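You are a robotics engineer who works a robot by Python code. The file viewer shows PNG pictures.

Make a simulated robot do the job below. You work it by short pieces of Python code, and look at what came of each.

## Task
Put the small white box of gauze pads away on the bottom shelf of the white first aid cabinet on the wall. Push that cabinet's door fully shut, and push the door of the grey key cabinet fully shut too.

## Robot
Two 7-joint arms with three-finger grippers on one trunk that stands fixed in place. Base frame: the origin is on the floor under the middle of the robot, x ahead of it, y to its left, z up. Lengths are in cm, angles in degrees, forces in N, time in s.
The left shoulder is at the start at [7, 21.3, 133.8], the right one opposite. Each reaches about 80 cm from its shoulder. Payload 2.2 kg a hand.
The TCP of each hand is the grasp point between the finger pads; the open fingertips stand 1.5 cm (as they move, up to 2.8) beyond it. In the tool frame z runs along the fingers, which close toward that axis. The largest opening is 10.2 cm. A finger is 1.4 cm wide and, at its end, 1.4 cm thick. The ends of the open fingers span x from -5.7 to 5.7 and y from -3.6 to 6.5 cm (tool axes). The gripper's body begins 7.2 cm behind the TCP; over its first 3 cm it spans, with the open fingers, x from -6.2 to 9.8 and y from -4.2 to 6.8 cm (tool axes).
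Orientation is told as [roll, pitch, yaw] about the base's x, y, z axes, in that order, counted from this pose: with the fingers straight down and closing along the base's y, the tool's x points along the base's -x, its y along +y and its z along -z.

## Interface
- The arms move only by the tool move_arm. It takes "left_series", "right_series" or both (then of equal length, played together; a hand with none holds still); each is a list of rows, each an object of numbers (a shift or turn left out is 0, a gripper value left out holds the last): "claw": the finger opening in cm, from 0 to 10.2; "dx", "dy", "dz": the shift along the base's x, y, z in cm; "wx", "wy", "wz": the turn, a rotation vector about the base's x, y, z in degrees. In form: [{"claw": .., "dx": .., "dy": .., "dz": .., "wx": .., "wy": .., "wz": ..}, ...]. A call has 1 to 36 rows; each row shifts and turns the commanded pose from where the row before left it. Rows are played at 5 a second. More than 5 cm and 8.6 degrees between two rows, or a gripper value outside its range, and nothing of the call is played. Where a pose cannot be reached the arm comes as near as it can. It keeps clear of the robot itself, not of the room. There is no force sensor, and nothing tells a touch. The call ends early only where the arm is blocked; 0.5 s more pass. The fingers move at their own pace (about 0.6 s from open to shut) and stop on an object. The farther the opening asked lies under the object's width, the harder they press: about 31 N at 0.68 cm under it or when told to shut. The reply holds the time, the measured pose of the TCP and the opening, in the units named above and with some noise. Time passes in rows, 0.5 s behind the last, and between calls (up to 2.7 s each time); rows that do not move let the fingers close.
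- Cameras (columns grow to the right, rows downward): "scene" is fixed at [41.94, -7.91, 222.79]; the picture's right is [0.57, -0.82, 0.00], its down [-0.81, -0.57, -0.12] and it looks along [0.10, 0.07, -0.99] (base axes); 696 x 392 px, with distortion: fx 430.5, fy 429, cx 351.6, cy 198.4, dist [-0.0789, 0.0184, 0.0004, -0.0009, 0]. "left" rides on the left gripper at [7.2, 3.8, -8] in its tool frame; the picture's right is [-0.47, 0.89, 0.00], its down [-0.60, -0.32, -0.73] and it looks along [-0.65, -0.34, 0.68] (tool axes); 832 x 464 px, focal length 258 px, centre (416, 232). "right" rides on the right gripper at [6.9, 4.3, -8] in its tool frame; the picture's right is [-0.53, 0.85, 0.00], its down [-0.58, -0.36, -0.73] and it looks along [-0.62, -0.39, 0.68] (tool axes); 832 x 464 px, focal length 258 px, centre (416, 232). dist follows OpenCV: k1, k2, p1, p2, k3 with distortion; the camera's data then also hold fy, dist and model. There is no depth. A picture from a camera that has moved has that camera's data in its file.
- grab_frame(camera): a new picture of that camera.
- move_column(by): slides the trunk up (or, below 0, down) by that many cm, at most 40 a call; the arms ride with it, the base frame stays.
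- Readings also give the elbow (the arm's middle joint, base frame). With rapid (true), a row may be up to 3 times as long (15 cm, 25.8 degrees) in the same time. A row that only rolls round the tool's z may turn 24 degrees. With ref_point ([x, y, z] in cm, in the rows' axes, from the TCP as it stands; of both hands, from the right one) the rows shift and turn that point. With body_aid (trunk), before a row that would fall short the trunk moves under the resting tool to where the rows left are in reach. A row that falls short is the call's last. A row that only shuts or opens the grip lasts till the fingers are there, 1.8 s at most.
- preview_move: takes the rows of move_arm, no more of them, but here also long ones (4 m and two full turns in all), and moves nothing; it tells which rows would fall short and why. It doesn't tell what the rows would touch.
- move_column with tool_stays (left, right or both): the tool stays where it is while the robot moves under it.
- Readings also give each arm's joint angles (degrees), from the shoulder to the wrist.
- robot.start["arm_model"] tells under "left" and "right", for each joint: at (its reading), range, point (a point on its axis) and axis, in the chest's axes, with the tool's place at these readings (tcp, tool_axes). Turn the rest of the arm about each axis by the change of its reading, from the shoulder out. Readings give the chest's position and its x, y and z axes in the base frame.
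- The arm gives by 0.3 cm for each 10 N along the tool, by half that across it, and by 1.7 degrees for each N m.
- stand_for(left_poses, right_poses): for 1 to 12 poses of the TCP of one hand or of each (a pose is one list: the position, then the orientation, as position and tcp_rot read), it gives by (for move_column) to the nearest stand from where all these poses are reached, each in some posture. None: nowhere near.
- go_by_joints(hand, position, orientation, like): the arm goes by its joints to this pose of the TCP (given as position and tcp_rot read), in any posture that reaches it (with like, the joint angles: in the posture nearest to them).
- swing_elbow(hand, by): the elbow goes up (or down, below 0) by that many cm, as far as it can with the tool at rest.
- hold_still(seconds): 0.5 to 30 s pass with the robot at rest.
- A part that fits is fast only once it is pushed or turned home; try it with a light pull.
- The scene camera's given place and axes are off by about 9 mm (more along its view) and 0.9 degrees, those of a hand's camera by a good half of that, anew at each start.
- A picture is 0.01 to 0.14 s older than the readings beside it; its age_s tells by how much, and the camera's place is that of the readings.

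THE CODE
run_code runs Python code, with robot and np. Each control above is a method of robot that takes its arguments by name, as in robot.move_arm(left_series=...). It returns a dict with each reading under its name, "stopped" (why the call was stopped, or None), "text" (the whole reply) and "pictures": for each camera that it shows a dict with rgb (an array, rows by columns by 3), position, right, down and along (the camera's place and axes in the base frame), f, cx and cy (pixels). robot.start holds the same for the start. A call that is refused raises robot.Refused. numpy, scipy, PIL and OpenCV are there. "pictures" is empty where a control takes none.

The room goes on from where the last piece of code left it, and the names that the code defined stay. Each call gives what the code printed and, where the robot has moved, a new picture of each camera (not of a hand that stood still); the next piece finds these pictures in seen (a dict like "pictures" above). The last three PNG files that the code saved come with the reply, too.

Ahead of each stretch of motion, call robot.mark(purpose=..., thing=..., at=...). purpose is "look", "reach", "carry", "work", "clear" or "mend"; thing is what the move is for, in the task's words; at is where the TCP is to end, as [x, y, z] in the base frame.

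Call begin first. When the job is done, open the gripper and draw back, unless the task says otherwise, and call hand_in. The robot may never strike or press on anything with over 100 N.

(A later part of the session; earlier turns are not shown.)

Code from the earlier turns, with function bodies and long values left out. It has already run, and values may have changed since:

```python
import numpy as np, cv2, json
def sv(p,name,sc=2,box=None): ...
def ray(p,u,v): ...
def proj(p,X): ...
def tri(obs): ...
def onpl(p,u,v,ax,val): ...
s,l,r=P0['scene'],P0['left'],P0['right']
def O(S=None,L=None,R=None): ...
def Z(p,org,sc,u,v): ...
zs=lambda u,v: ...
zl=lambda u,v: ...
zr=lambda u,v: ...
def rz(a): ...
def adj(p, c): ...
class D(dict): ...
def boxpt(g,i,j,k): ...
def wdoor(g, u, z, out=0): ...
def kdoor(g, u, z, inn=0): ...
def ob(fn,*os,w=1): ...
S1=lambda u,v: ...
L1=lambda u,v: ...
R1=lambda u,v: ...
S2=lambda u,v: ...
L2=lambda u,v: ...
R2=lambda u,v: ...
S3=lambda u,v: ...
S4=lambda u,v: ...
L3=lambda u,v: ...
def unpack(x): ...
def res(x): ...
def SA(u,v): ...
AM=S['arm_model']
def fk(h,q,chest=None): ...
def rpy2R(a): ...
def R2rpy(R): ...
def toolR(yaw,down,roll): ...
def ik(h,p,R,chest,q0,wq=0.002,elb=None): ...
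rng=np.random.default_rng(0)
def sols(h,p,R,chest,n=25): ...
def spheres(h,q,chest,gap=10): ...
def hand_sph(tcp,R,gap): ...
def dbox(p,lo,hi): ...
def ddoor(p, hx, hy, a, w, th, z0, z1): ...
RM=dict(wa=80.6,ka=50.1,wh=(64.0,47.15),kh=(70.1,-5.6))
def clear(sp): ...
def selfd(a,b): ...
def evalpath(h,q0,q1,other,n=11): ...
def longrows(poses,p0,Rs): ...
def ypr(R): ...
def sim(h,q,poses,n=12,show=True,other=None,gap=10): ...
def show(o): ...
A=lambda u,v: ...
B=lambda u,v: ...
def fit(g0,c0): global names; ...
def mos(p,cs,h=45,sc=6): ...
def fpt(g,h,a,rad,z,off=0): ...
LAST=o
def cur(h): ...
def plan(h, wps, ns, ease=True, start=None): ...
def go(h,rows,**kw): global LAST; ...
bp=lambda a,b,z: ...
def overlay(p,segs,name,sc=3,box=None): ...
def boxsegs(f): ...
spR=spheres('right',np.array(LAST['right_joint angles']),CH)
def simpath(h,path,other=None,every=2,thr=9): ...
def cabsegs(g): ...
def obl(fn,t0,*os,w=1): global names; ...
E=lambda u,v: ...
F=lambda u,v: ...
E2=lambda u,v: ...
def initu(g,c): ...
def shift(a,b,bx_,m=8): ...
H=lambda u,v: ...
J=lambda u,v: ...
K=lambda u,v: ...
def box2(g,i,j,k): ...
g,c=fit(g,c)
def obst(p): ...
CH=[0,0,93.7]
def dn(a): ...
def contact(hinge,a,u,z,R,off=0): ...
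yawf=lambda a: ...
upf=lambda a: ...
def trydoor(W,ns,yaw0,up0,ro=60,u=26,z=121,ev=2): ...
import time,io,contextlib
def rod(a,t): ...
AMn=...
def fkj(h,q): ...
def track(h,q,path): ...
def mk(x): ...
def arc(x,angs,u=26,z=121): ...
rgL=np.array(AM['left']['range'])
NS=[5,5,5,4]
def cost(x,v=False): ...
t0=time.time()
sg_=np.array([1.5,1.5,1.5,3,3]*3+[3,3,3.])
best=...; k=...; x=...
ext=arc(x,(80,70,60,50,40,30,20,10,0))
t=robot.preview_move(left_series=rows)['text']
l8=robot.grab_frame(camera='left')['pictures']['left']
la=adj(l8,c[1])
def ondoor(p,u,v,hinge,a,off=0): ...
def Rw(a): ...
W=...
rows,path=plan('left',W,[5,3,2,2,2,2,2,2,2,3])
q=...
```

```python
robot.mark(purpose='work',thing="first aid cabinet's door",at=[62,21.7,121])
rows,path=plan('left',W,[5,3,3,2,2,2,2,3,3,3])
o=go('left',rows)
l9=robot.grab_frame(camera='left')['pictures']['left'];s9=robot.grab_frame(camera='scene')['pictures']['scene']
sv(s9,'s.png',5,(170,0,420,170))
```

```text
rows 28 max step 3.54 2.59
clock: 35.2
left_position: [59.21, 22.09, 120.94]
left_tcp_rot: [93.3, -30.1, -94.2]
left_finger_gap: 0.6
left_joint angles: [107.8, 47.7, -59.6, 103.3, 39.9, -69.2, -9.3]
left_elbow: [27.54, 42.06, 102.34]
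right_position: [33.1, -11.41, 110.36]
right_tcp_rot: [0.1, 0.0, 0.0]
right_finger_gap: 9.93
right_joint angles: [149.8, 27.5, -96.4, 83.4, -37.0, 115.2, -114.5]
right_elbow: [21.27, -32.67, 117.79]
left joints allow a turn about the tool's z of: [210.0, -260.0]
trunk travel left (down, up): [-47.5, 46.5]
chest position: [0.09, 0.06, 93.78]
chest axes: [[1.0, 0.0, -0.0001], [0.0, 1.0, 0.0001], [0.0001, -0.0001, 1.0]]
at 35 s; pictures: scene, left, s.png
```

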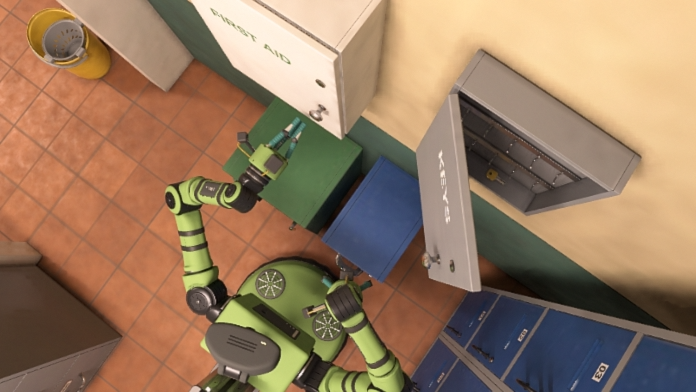

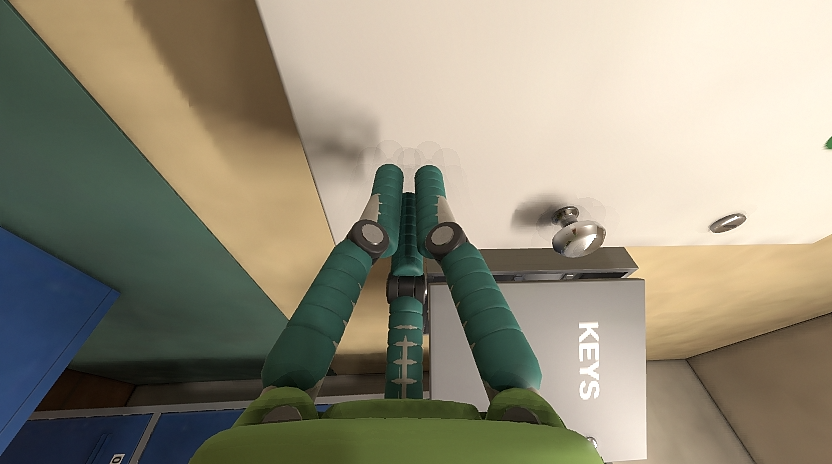

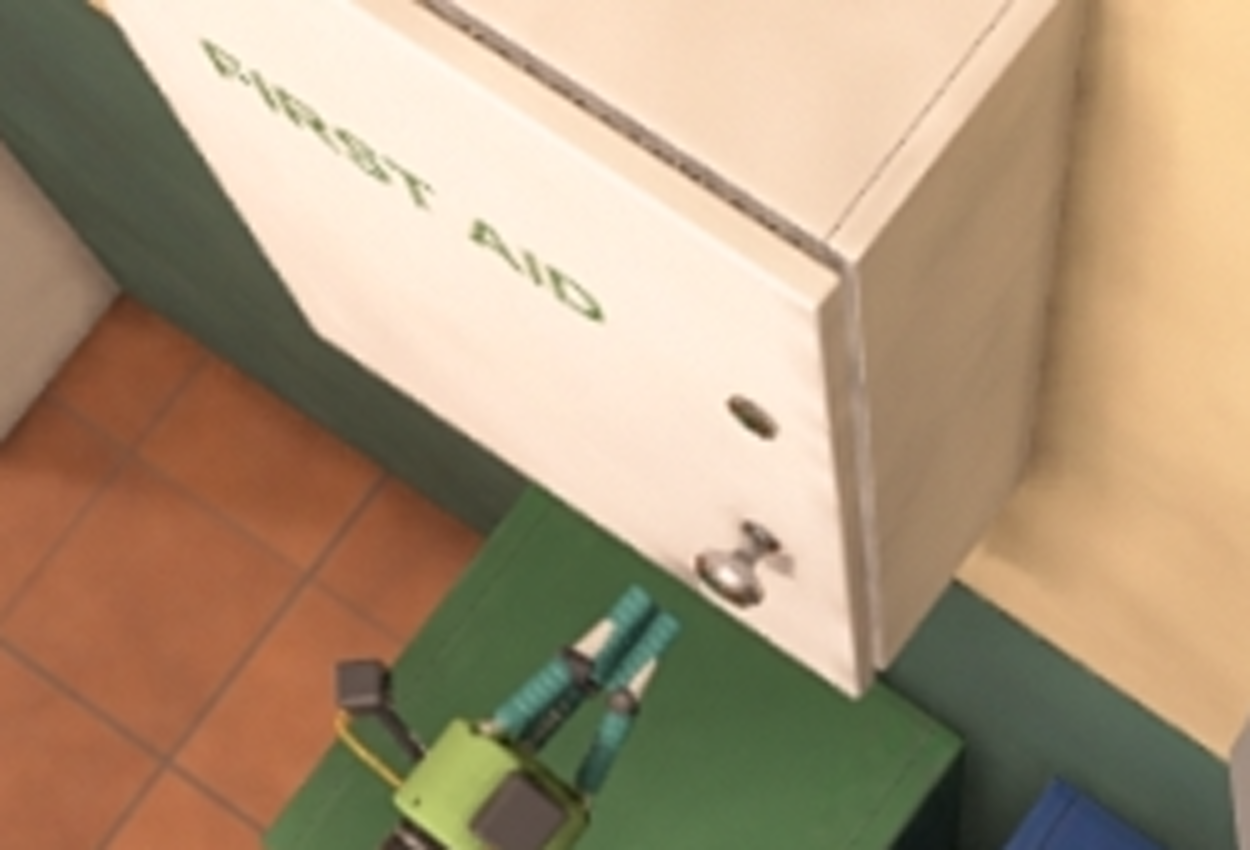

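```python
sa=adj(s9,c[0]);la=adj(l9,c[1]);T=lambda u,v:Z(sa,(170,0),5,u,v)
for n,uv,z in (('top free outer',(818,312),g.wt),('top free inner',(842,277),g.wt),('top outer',(355,0),g.wt),('top inner',(412,0),g.wt),('cab top',(440,0),g.wt),('cab corner',(857,262),g.wt),('bot free outer',(858,700),g.wb),('bot hinge outer',(318,335),g.wb)):
    print(n,onpl(*T(*uv),2,z))
print([onpl(la,u,v,2,g.wb) for u,v in ((256,0),(334,243))],[onpl(la,u,v,1,12.1) for u,v in ((480,247),(800,243))])
sv(s9,'s.png',12,(250,0,365,75))
```

```text
top free outer [ 64.9  12.1 160.3]
top free inner [ 66.3  12.1 160.3]
top outer [ 65.2  30.6 160.3]
top inner [ 66.2  29.  160.3]
cab top [ 66.7  28.3 160.3]
cab corner [ 67.   12.1 160.3]
bot free outer [ 64.9  12.1 115. ]
bot hinge outer [ 64.8  47.5 115. ]
[array([ 65.6,  28.3, 115. ]), array([ 65.2,  13. , 115. ])] [array([ 65.2,  12.1, 127.7]), array([ 64.9,  12.1, 159.4])]
at 35 s; pictures: s.png
```

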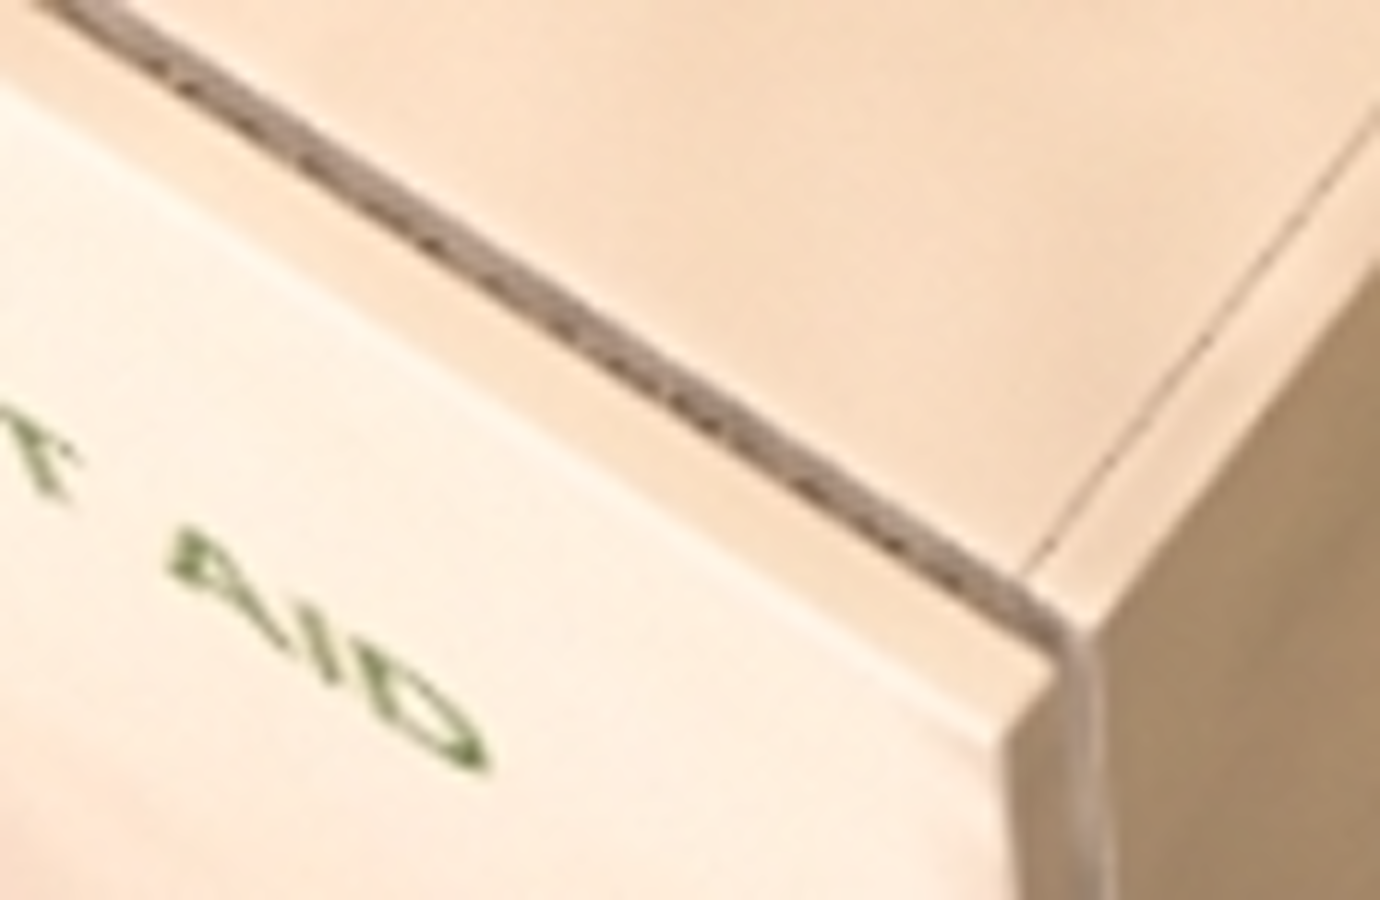

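```python
rows,path=plan('left',[([61.6,21.8,121],toolR(-.5,-2,60),None),([62.6,21.75,121],toolR(0,-2,60),None)],[3,3])
o=go('left',rows)
l10=robot.grab_frame(camera='left')['pictures']['left'];s10=robot.grab_frame(camera='scene')['pictures']['scene']
sv(s10,'s.png',12,(250,0,365,75));sv(l10,'l.png',4,(300,100,650,300))
gr=lambda p:cv2.cvtColor(p['rgb'],cv2.COLOR_RGB2GRAY).astype(np.float32)
print([shift(gr(s9),gr(s10),bb,4) for bb in ((260,38,295,68),(312,76,328,90),(340,10,380,45))])
```

```text
rows 6 max step 1.06 1.02
clock: 36.6
left_position: [61.85, 21.91, 121.14]
left_tcp_rot: [92.3, -30.1, -91.3]
left_finger_gap: 0.6
left_joint angles: [108.0, 42.8, -61.2, 96.1, 36.9, -68.8, -10.3]
left_elbow: [29.25, 40.09, 102.18]
right_position: [32.87, -11.31, 110.41]
right_tcp_rot: [-0.1, -0.2, -0.2]
right_finger_gap: 9.93
right_joint angles: [149.8, 27.5, -96.4, 83.4, -37.0, 115.2, -114.5]
right_elbow: [21.27, -32.67, 117.79]
left joints allow a turn about the tool's z of: [210.0, -260.0]
trunk travel left (down, up): [-47.5, 46.5]
chest position: [-0.22, -0.03, 93.68]
chest axes: [[1.0, 0.0, 0.0026], [0.0, 1.0, -0.0004], [-0.0026, 0.0004, 1.0]]
[(np.float64(0.0), np.float64(0.0), 1.0), (np.float64(0.0), np.float64(0.0), 1.0), (np.float64(0.0), np.float64(0.0), 1.0)]
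at 37 s; pictures: scene, left, s.png, l.png
```

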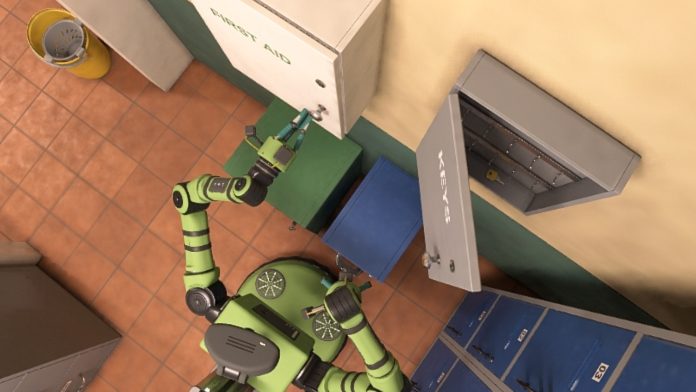

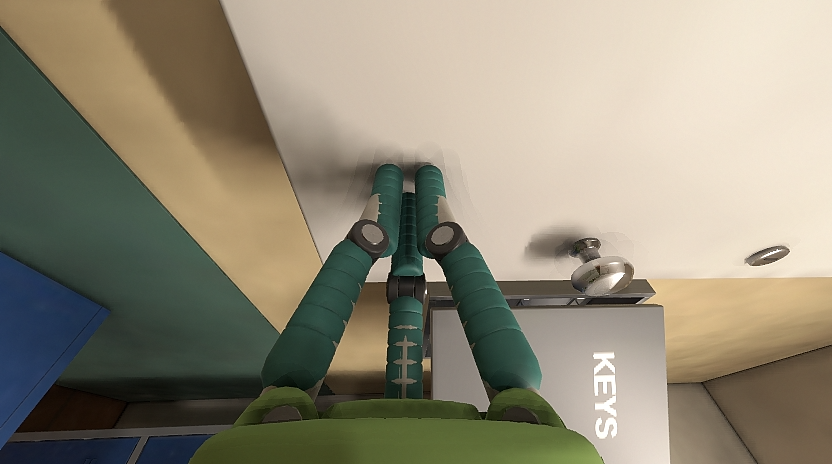

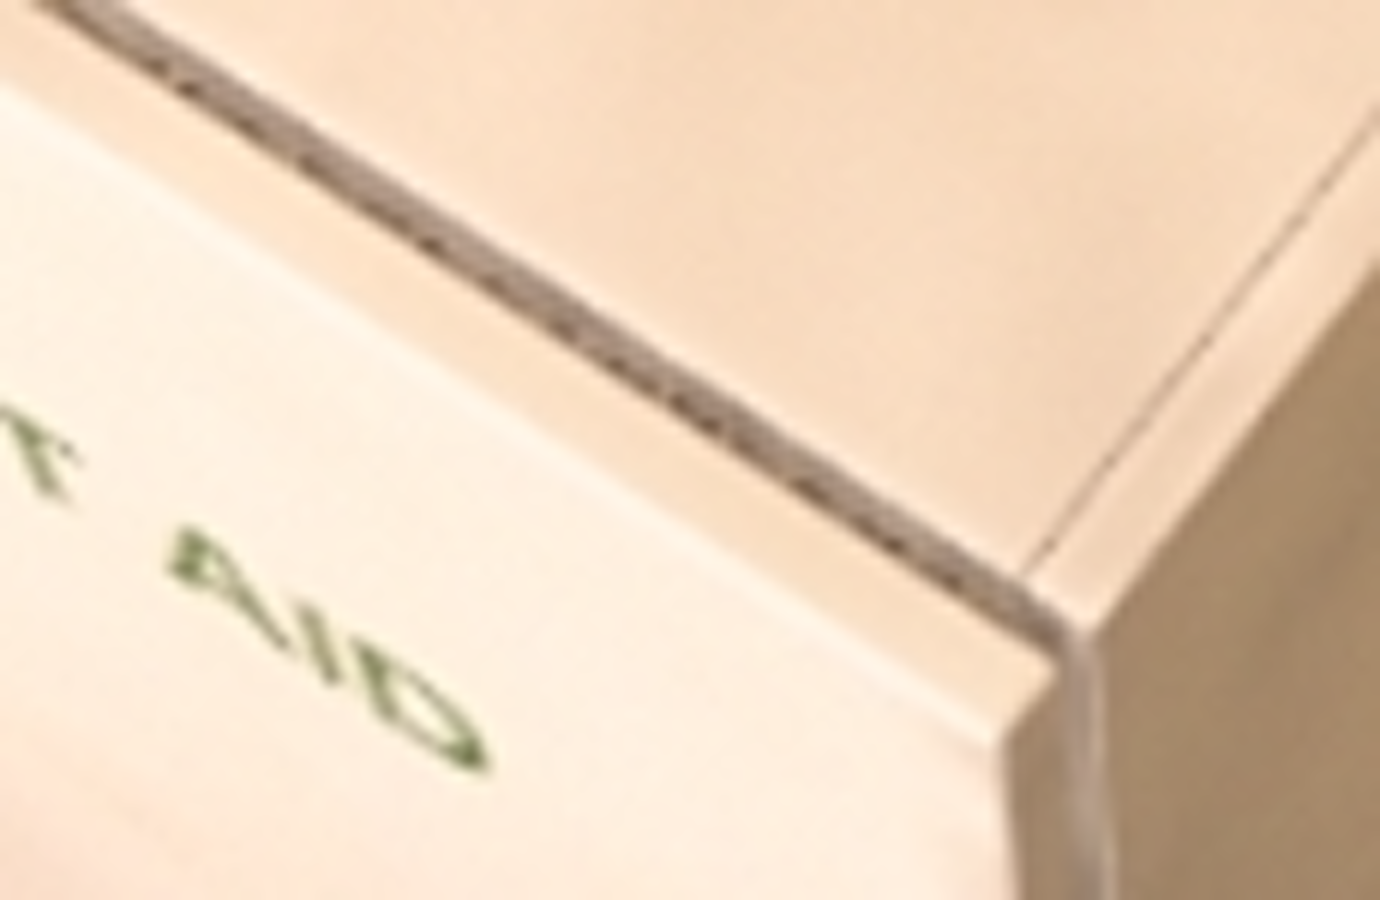

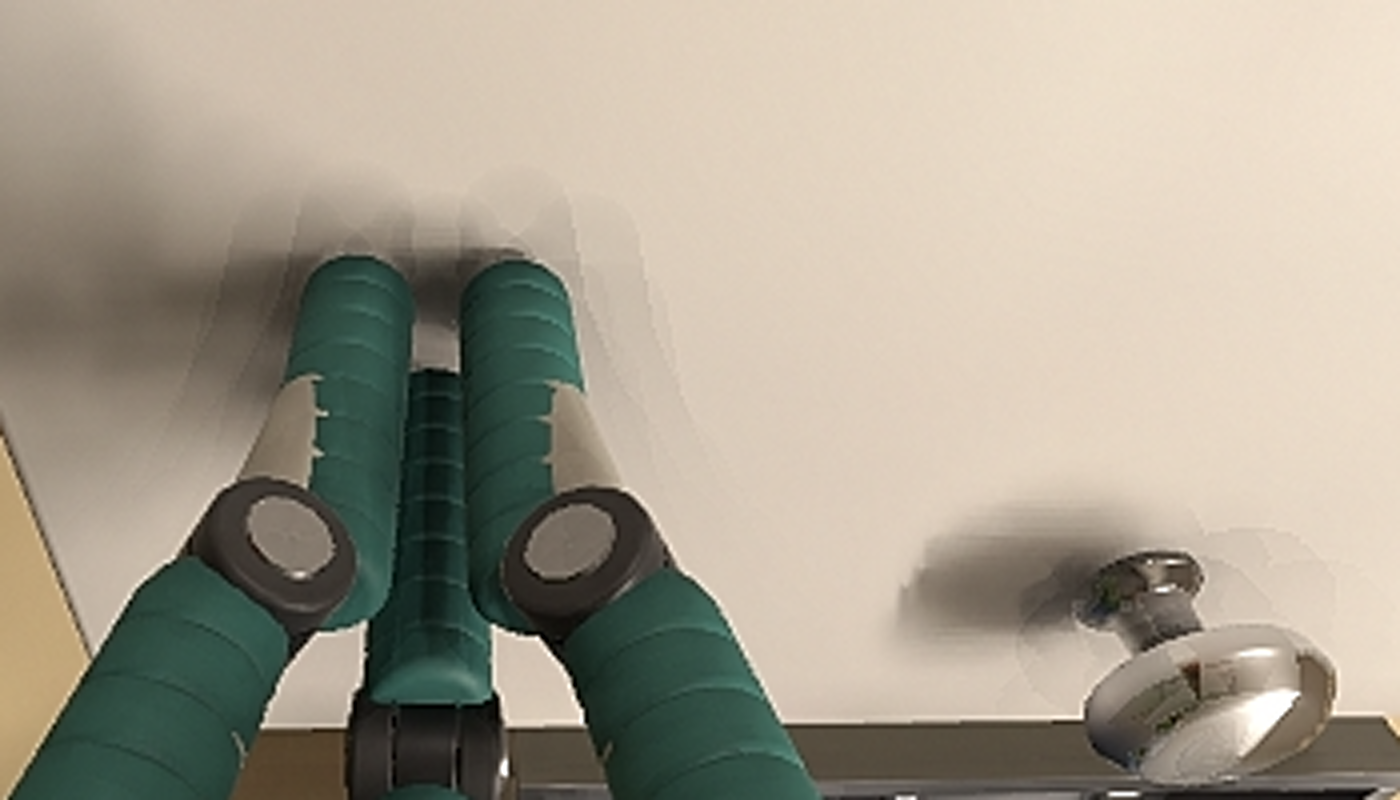

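```python
robot.mark(purpose='clear',thing="first aid cabinet's door",at=[51,24,118.5])
rows,path=plan('left',[([58,22.2,120.7],cur('left')[1],2.5),([50.3,24,118.5],toolR(-5,0,60),9.0)],[3,4])
o=go('left',rows)
RM['wa']=0
spL=spheres('left',np.array(LAST['left_joint angles']),CH)
def Rk(a): return toolR(-14*a/50,-6,0)
WK=[([43.5,-11.5,113.5],toolR(-3,55,0),4.0),([50,-13.2,123.5],toolR(-10,15,0),.8),(contact(RM['kh'],50.1,21,130.5,Rk(50),2.2),Rk(50),.8)]
rowsK,pathK=plan('right',WK,[6,6,4])
q=simpath('right',pathK,spL,every=2)
ext=[]
for a in (50,40,30,20,10,0):
    P=contact(RM['kh'],a,21,130.5,Rk(a));q,e=ik('right',P,Rk(a),CH,q,wq=.003);ext.append((P,Rk(a)))
    sp=[x for x in spheres('right',q,CH,.6) if x[0]!='tip'];d_,n_=dn(a);kn=np.array([*RM['kh'],139])+d_*25+n_*2
    print(a,P.round(1),q.round(0),fk('right',q,CH)[0][3].round(0),min((round(ddoor(p,*RM['kh'],a,29.6,1.4,125,161)-r_,1),n) for n,p,r_ in sp),round(min(np.linalg.norm(p-kn)-r_-2 for n,p,r_ in sp),1))
print(robot.preview_move(right_series=rowsK+longrows(ext,*pathK[-1][:2]))['text'])
```

```text
rows 7 max step 2.73 1.8
clock: 38.5
left_position: [51.18, 23.92, 118.35]
left_tcp_rot: [90.1, -29.6, -94.9]
left_finger_gap: 8.84
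left_joint angles: [107.5, 59.7, -54.3, 120.5, 50.3, -75.6, -7.3]
left_elbow: [22.81, 46.27, 100.66]
right_position: [32.95, -11.48, 110.39]
right_tcp_rot: [0.1, 0.1, -0.1]
right_finger_gap: 9.93
right_joint angles: [149.7, 27.6, -96.4, 83.6, -37.0, 115.1, -114.5]
right_elbow: [21.38, -32.59, 117.65]
left joints allow a turn about the tool's z of: [170.0, -260.0]
trunk travel left (down, up): [-47.5, 46.5]
chest position: [-0.05, -0.02, 93.72]
chest axes: [[1.0, 0.0, 0.0002], [0.0, 1.0, 0.0], [-0.0002, 0.0, 1.0]]
rows 16 max step 2.44 7.74
0 [ 33.  -11.5 110.4] [ 150.   28.  -97.   84.  -37.  115. -115.] [ 21. -33. 118.] 0.0 23.7 {}
2 [ 35.1 -11.5 110.8] [ 151.   27.  -97.   83.  -42.  113. -117.] [ 21. -33. 118.] 0.0 23.8 {}
4 [ 39.6 -11.5 112. ] [ 152.   27.  -98.   84.  -54.  105. -120.] [ 21. -33. 118.] 0.0 23.3 {}
6 [ 43.5 -11.5 113.5] [ 153.   28.  -99.   88.  -66.   97. -119.] [ 20. -33. 118.] 0.0 23.3 {}
8 [ 46.3 -11.8 116. ] [ 155.   29. -101.   91.  -77.   90. -116.] [ 19. -33. 119.] 0.0 23.1 {}
10 [ 48.7 -12.4 119.8] [ 157.   28. -103.   93.  -89.   85. -113.] [ 18. -33. 119.] 0.0 22.2 {'kdoor': (7.7, 'tip')}
12 [ 50.  -13.2 123.5] [ 159.   28. -106.   95. -101.   81. -108.] [ 18. -33. 119.] 0.0 22.0 {'kdoor': (4.7, 'tip')}
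14 [ 50.4 -14.8 127.7] [ 161.   29. -109.   97. -114.   78. -104.] [ 17. -34. 120.] 0.0 23.1 {'kdoor': (3.1, 'tip')}
16 [ 50.6 -16.1 130.3] [ 161.   30. -111.   97. -122.   76. -102.] [ 17. -34. 119.] 0.0 24.3 {'kdoor': (2.0, 'tip')}
50 [ 52.  -17.8 130.3] [ 160.   32. -112.   96. -123.   74. -103.] [ 17. -35. 119.] (np.float64(2.5), 'knuckle') 4.2
40 [ 54.5 -20.6 130.3] [ 158.   36. -112.   94. -125.   66. -107.] [ 18. -37. 117.] (np.float64(2.8), 'knuckle') 4.4
30 [ 57.4 -22.9 130.3] [ 155.   38. -113.   90. -125.   59. -111.] [ 19. -38. 116.] (np.float64(3.2), 'knuckle') 4.6
20 [ 60.6 -24.7 130.3] [ 151.   39. -113.   83. -124.   50. -116.] [ 20. -38. 115.] (np.float64(3.5), 'knuckle') 4.8
10 [ 64.1 -25.9 130.3] [ 147.   37. -113.   74. -120.   42. -122.] [ 22. -38. 114.] (np.float64(3.7), 'knuckle') 5.0
0 [ 67.8 -26.5 130.3] [ 141.   34. -111.   62. -113.   35. -131.] [ 24. -36. 114.] (np.float64(3.9), 'knuckle') 5.2
every row is in reach
at 38 s; pictures: scene, left
```

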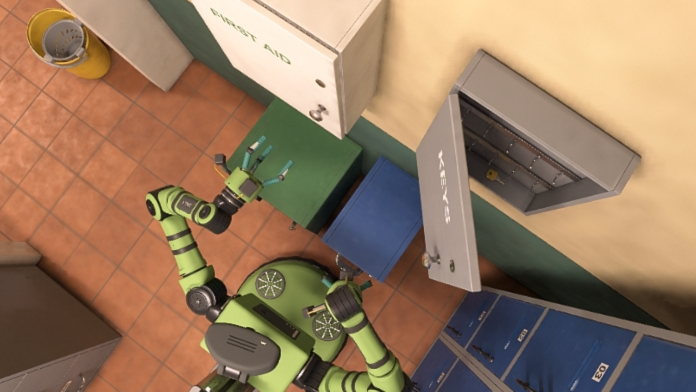

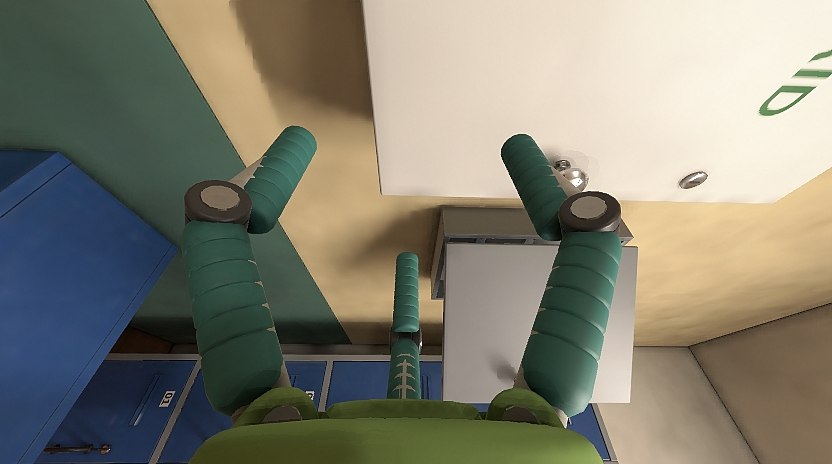

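```python
robot.mark(purpose='reach',thing="key cabinet's door",at=[50.6,-16.1,130.3])
o=go('right',rowsK)
if o['stopped'] is None and np.linalg.norm(cur('right')[0]-pathK[-1][0])<.8:
    robot.mark(purpose='work',thing="key cabinet's door",at=[68,-26.5,130.3])
    W=[(contact(RM['kh'],a,21,130.5,Rk(a)),Rk(a),None) for a in (50,40,30,20,12,6)]
    rows,path=plan('right',W,[3,3,2,2,2,3],start=pathK[-1][:2])
    o=go('right',rows)
r9=robot.grab_frame(camera='right')['pictures']['right'];s11=robot.grab_frame(camera='scene')['pictures']['scene']
sv(s11,'s.png',5,(400,30,660,310))
```

```text
clock: 42.1
left_position: [51.22, 23.9, 118.39]
left_tcp_rot: [90.1, -29.6, -94.9]
left_finger_gap: 8.84
left_joint angles: [109.3, 60.1, -56.4, 120.3, 50.8, -74.9, -6.7]
left_elbow: [22.52, 46.3, 100.85]
right_position: [50.75, -16.02, 130.3]
right_tcp_rot: [-179.6, -84.0, 165.5]
right_finger_gap: 0.51
right_joint angles: [152.9, 31.7, -99.1, 97.2, -127.2, 82.7, -106.4]
right_elbow: [19.75, -34.69, 117.71]
right joints allow a turn about the tool's z of: [310.0, -70.0]
trunk travel left (down, up): [-47.5, 46.5]
chest position: [-0.07, -0.01, 93.74]
chest axes: [[1.0, 0.0, 0.0], [0.0, 1.0, 0.0002], [0.0, -0.0002, 1.0]]
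rows 15 max step 1.94 1.47
clock: 45.6
left_position: [51.23, 23.92, 118.38]
left_tcp_rot: [90.1, -29.6, -94.9]
left_finger_gap: 8.84
left_joint angles: [109.3, 60.1, -56.4, 120.3, 50.8, -74.9, -6.7]
left_elbow: [22.52, 46.3, 100.85]
right_position: [65.65, -26.08, 130.34]
right_tcp_rot: [-179.4, -84.1, 177.7]
right_finger_gap: 0.51
right_joint angles: [137.4, 37.5, -98.7, 69.3, -123.2, 44.7, -130.3]
right_elbow: [24.83, -37.56, 112.5]
right joints allow a turn about the tool's z of: [340.0, -50.0]
trunk travel left (down, up): [-47.5, 46.5]
chest position: [-0.07, 0.01, 93.74]
chest axes: [[1.0, 0.0, 0.0], [0.0, 1.0, 0.0], [0.0, 0.0, 1.0]]
at 46 s; pictures: scene, right, s.png
```

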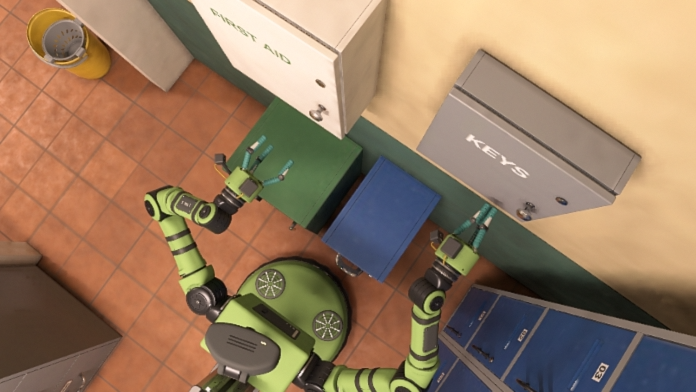

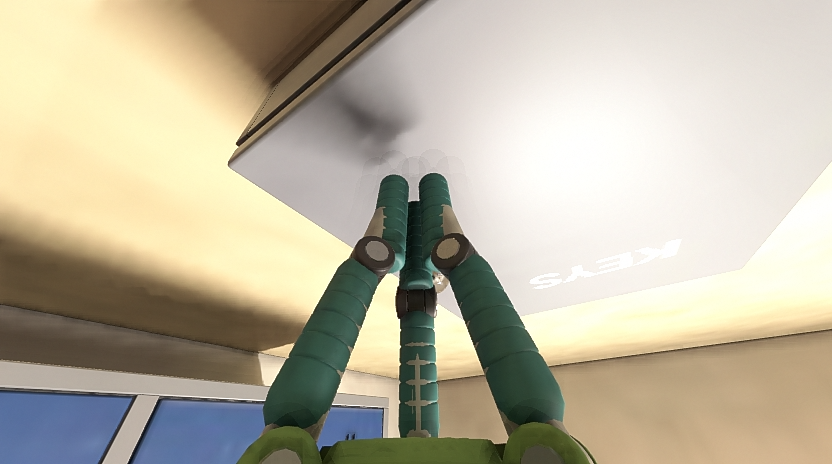

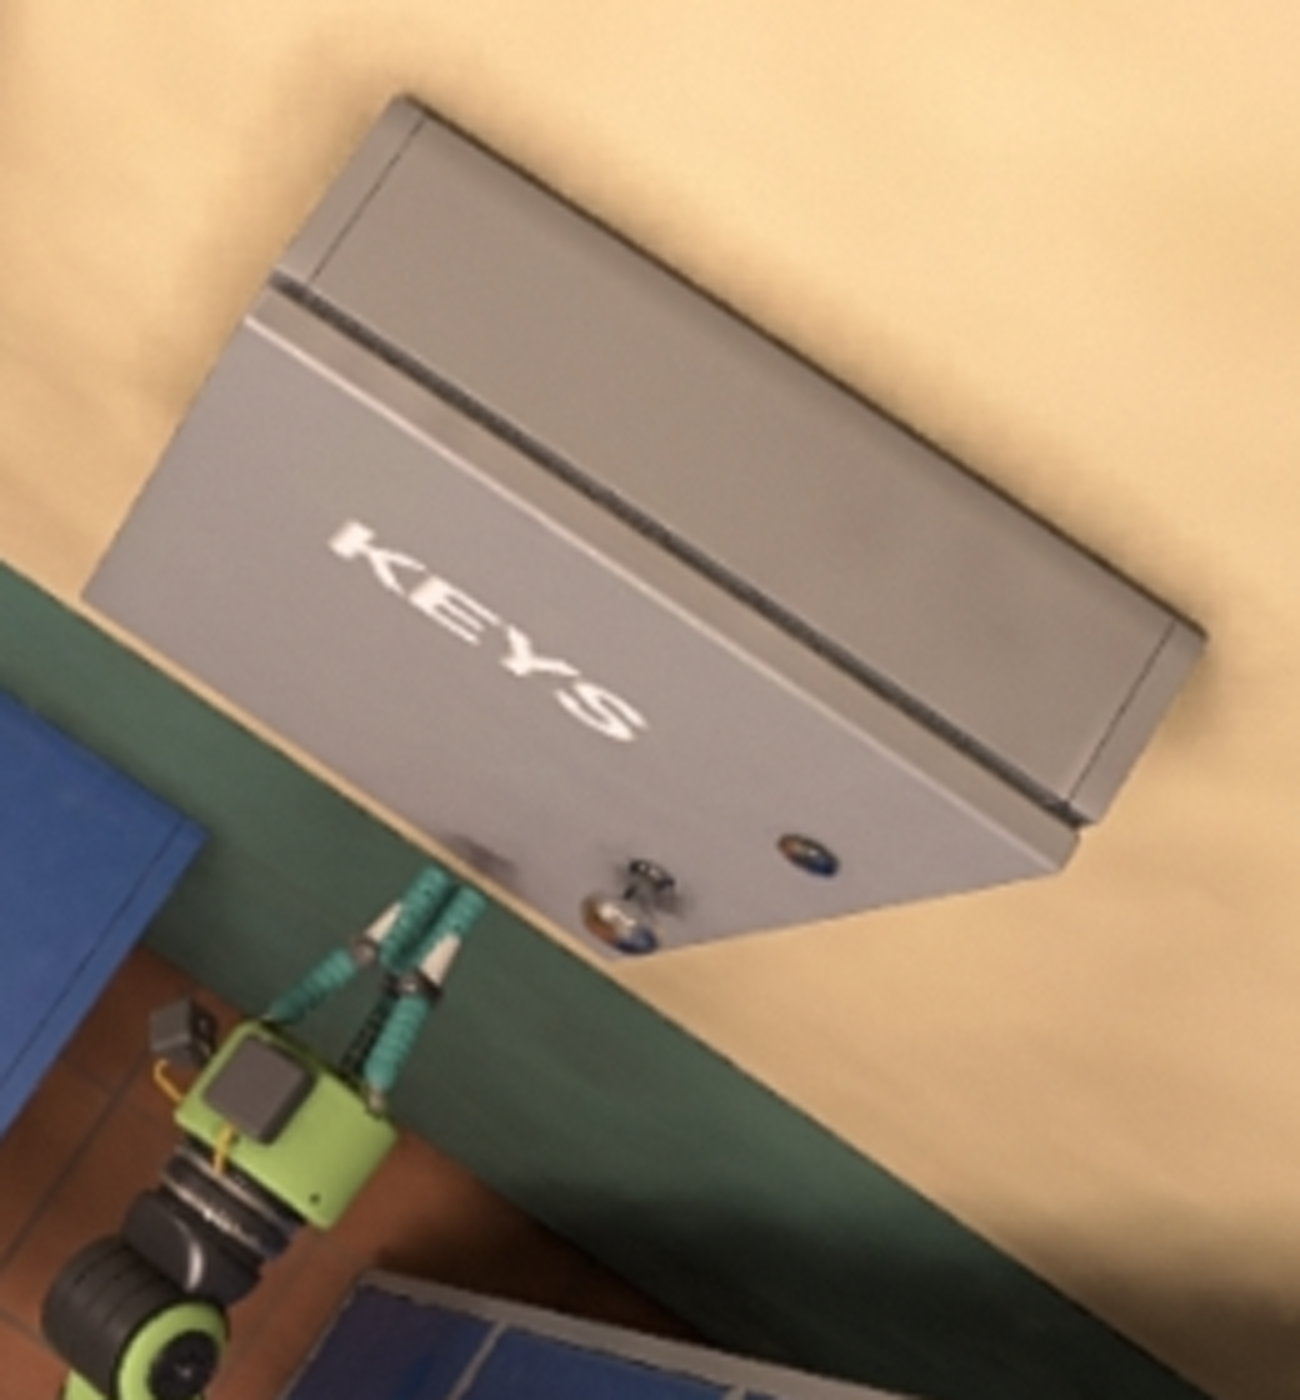

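```python
sa=adj(s11,c[0]);T=lambda u,v:Z(sa,(400,30),5,u,v)
print([onpl(*T(*uv),2,g.kt) for uv in ((245,320),(1060,872),(277,270),(1100,820))])
rows,path=plan('right',[([67.4,-26.35,130.3],Rk(0),None),([68.25,-26.4,130.3],Rk(0),None)],[2,3])
o=go('right',rows)
s12=robot.grab_frame(camera='scene')['pictures']['scene'];r10=robot.grab_frame(camera='right')['pictures']['right']
print([shift(gr(s11),gr(s12),bb,4) for bb in ((462,130,532,180),(552,192,572,210),(600,195,620,208))])
sv(r10,'r.png',4,(200,0,560,280))
```

```text
[array([ 70.8,  -5.3, 160.7]), array([ 70.8, -34.9, 160.7]), array([ 72.7,  -5.3, 160.7]), array([ 72.9, -35.1, 160.7])]
rows 5 max step 1.0 0.85
clock: 46.8
left_position: [50.96, 23.96, 118.5]
left_tcp_rot: [90.3, -29.8, -94.9]
left_finger_gap: 8.84
left_joint angles: [109.3, 60.1, -56.4, 120.3, 50.8, -74.9, -6.7]
left_elbow: [22.52, 46.3, 100.85]
right_position: [67.82, -26.35, 130.37]
right_tcp_rot: [176.7, -83.9, -177.0]
right_finger_gap: 0.51
right_joint angles: [134.7, 34.6, -98.1, 61.6, -119.8, 40.0, -135.1]
right_elbow: [25.98, -35.89, 111.87]
right joints allow a turn about the tool's z of: [340.0, -40.0]
trunk travel left (down, up): [-47.5, 46.5]
chest position: [-0.05, -0.03, 93.77]
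chest axes: [[1.0, 0.0, 0.0017], [0.0, 1.0, 0.0], [-0.0017, 0.0, 1.0]]
[(np.float64(0.0), np.float64(0.0), 1.0), (np.float64(0.0), np.float64(0.0), 1.0), (np.float64(0.0), np.float64(0.0), 1.0)]
at 47 s; pictures: scene, right, r.png
```

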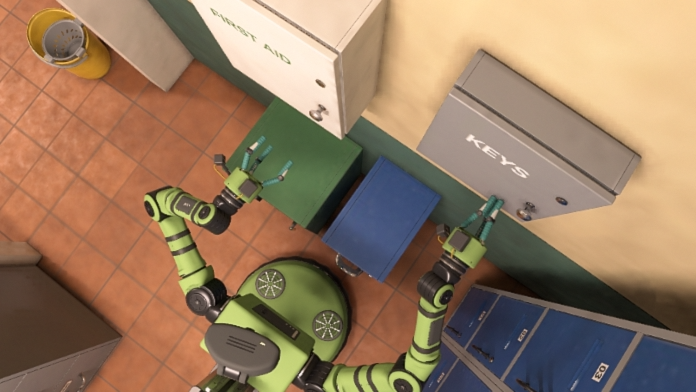

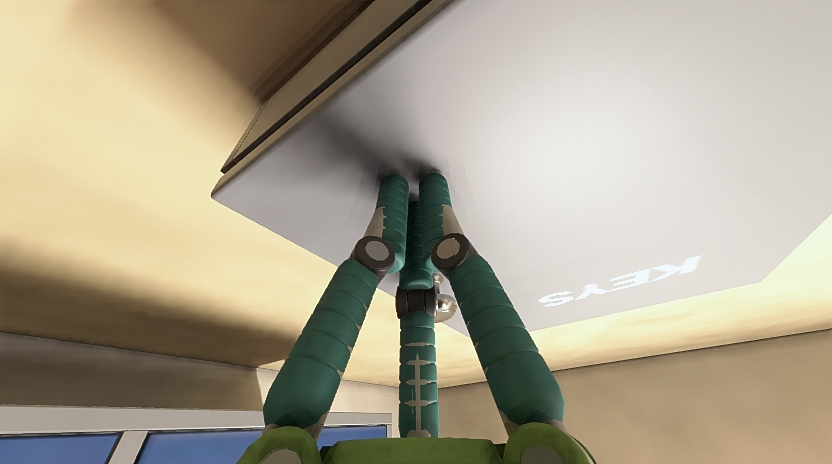

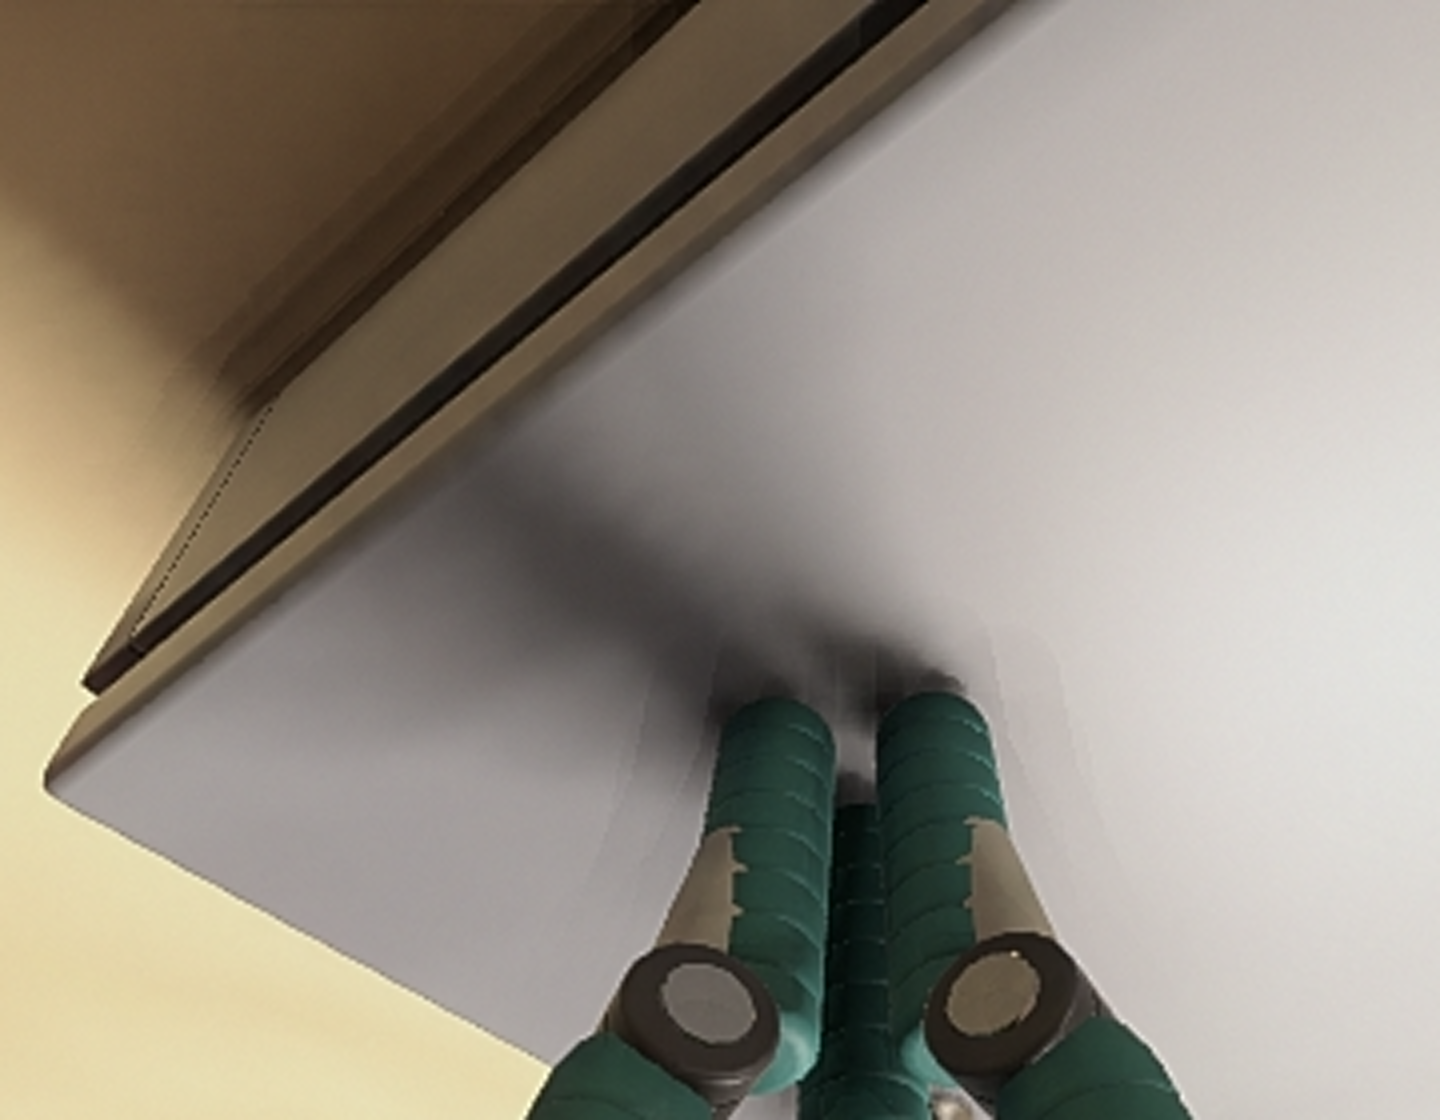

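```python
robot.mark(purpose='clear',thing="key cabinet's door",at=[55.5,-24.5,127])
rows,path=plan('right',[([63.5,-26,129.7],cur('right')[1],1.5),([55,-24.5,127],toolR(0,0,0),9.0)],[3,4])
o=go('right',rows)
s13=robot.grab_frame(camera='scene')['pictures']['scene']
print('key door',[shift(gr(s12),gr(s13),bb,4) for bb in ((462,130,532,180),(600,195,620,208))])
print('white door',[shift(gr(s10),gr(s13),bb,4) for bb in ((260,38,295,68),(312,76,328,90))])
print('others',[shift(gr(s),gr(s13),bb,4) for bb in ((24,8,70,60),(225,150,262,200),(370,255,400,282))])
sv(s13,'s.png',2.5)
```

```text
rows 7 max step 3.0 2.1
clock: 48.7
left_position: [51.24, 23.87, 118.32]
left_tcp_rot: [90.1, -29.7, -94.9]
left_finger_gap: 8.84
left_joint angles: [109.4, 60.1, -56.4, 120.2, 50.8, -74.9, -6.8]
left_elbow: [22.67, 46.15, 100.71]
right_position: [55.36, -24.54, 126.98]
right_tcp_rot: [-125.5, -89.7, 125.6]
right_finger_gap: 8.82
right_joint angles: [146.5, 50.0, -97.9, 96.4, -118.2, 60.3, -124.7]
right_elbow: [19.3, -42.56, 111.15]
right joints allow a turn about the tool's z of: [340.0, -50.0]
trunk travel left (down, up): [-47.5, 46.5]
chest position: [-0.0, -0.02, 93.72]
chest axes: [[1.0, 0.0, -0.0001], [0.0, 1.0, 0.0], [0.0001, 0.0, 1.0]]
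key door [(np.float64(0.0), np.float64(0.0), 1.0), (np.float64(0.0), np.float64(0.0), 1.0)]
white door [(np.float64(0.0), np.float64(0.0), 1.0), (np.float64(0.0), np.float64(0.0), 1.0)]
others [(np.float64(0.0), np.float64(0.0), 1.0), (np.float64(0.25), np.float64(-0.5), 0.4), (np.float64(4.0), np.float64(4.0), 0.24)]
at 49 s; pictures: scene, right, s.png
```

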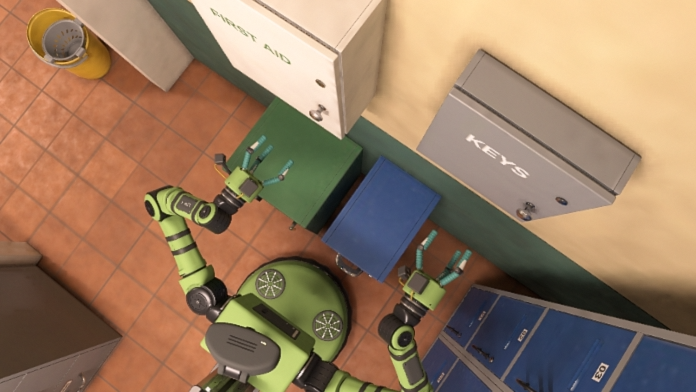

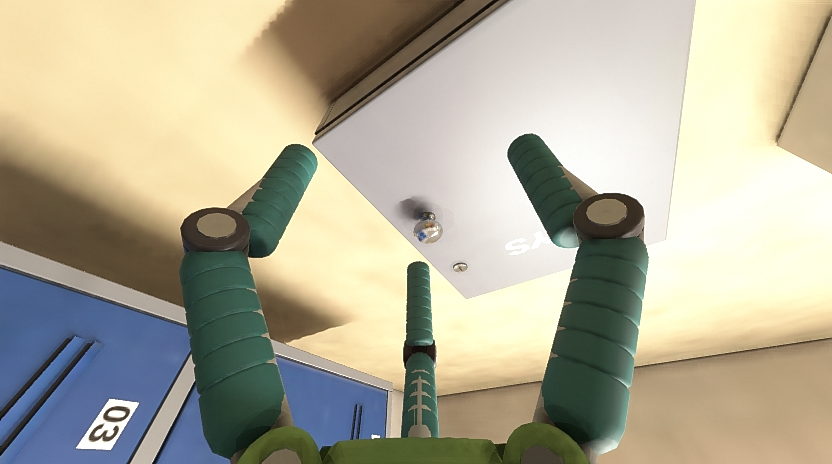

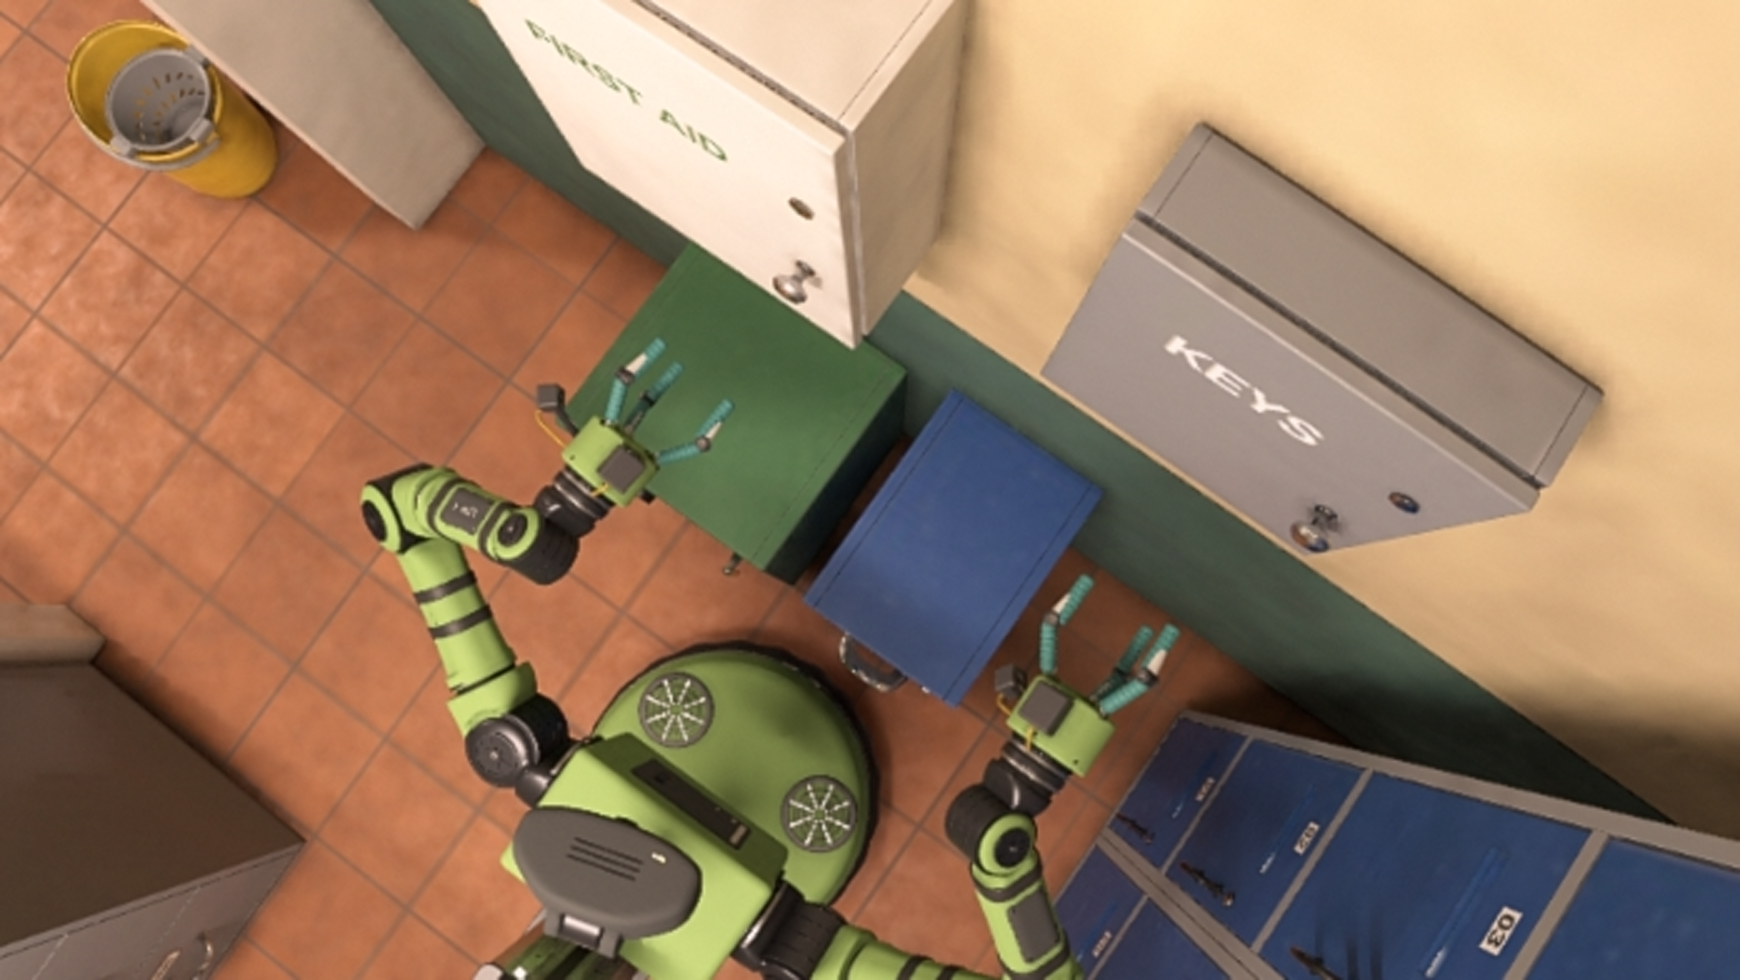

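Request:
hand_in()

```text
Handed in.
```

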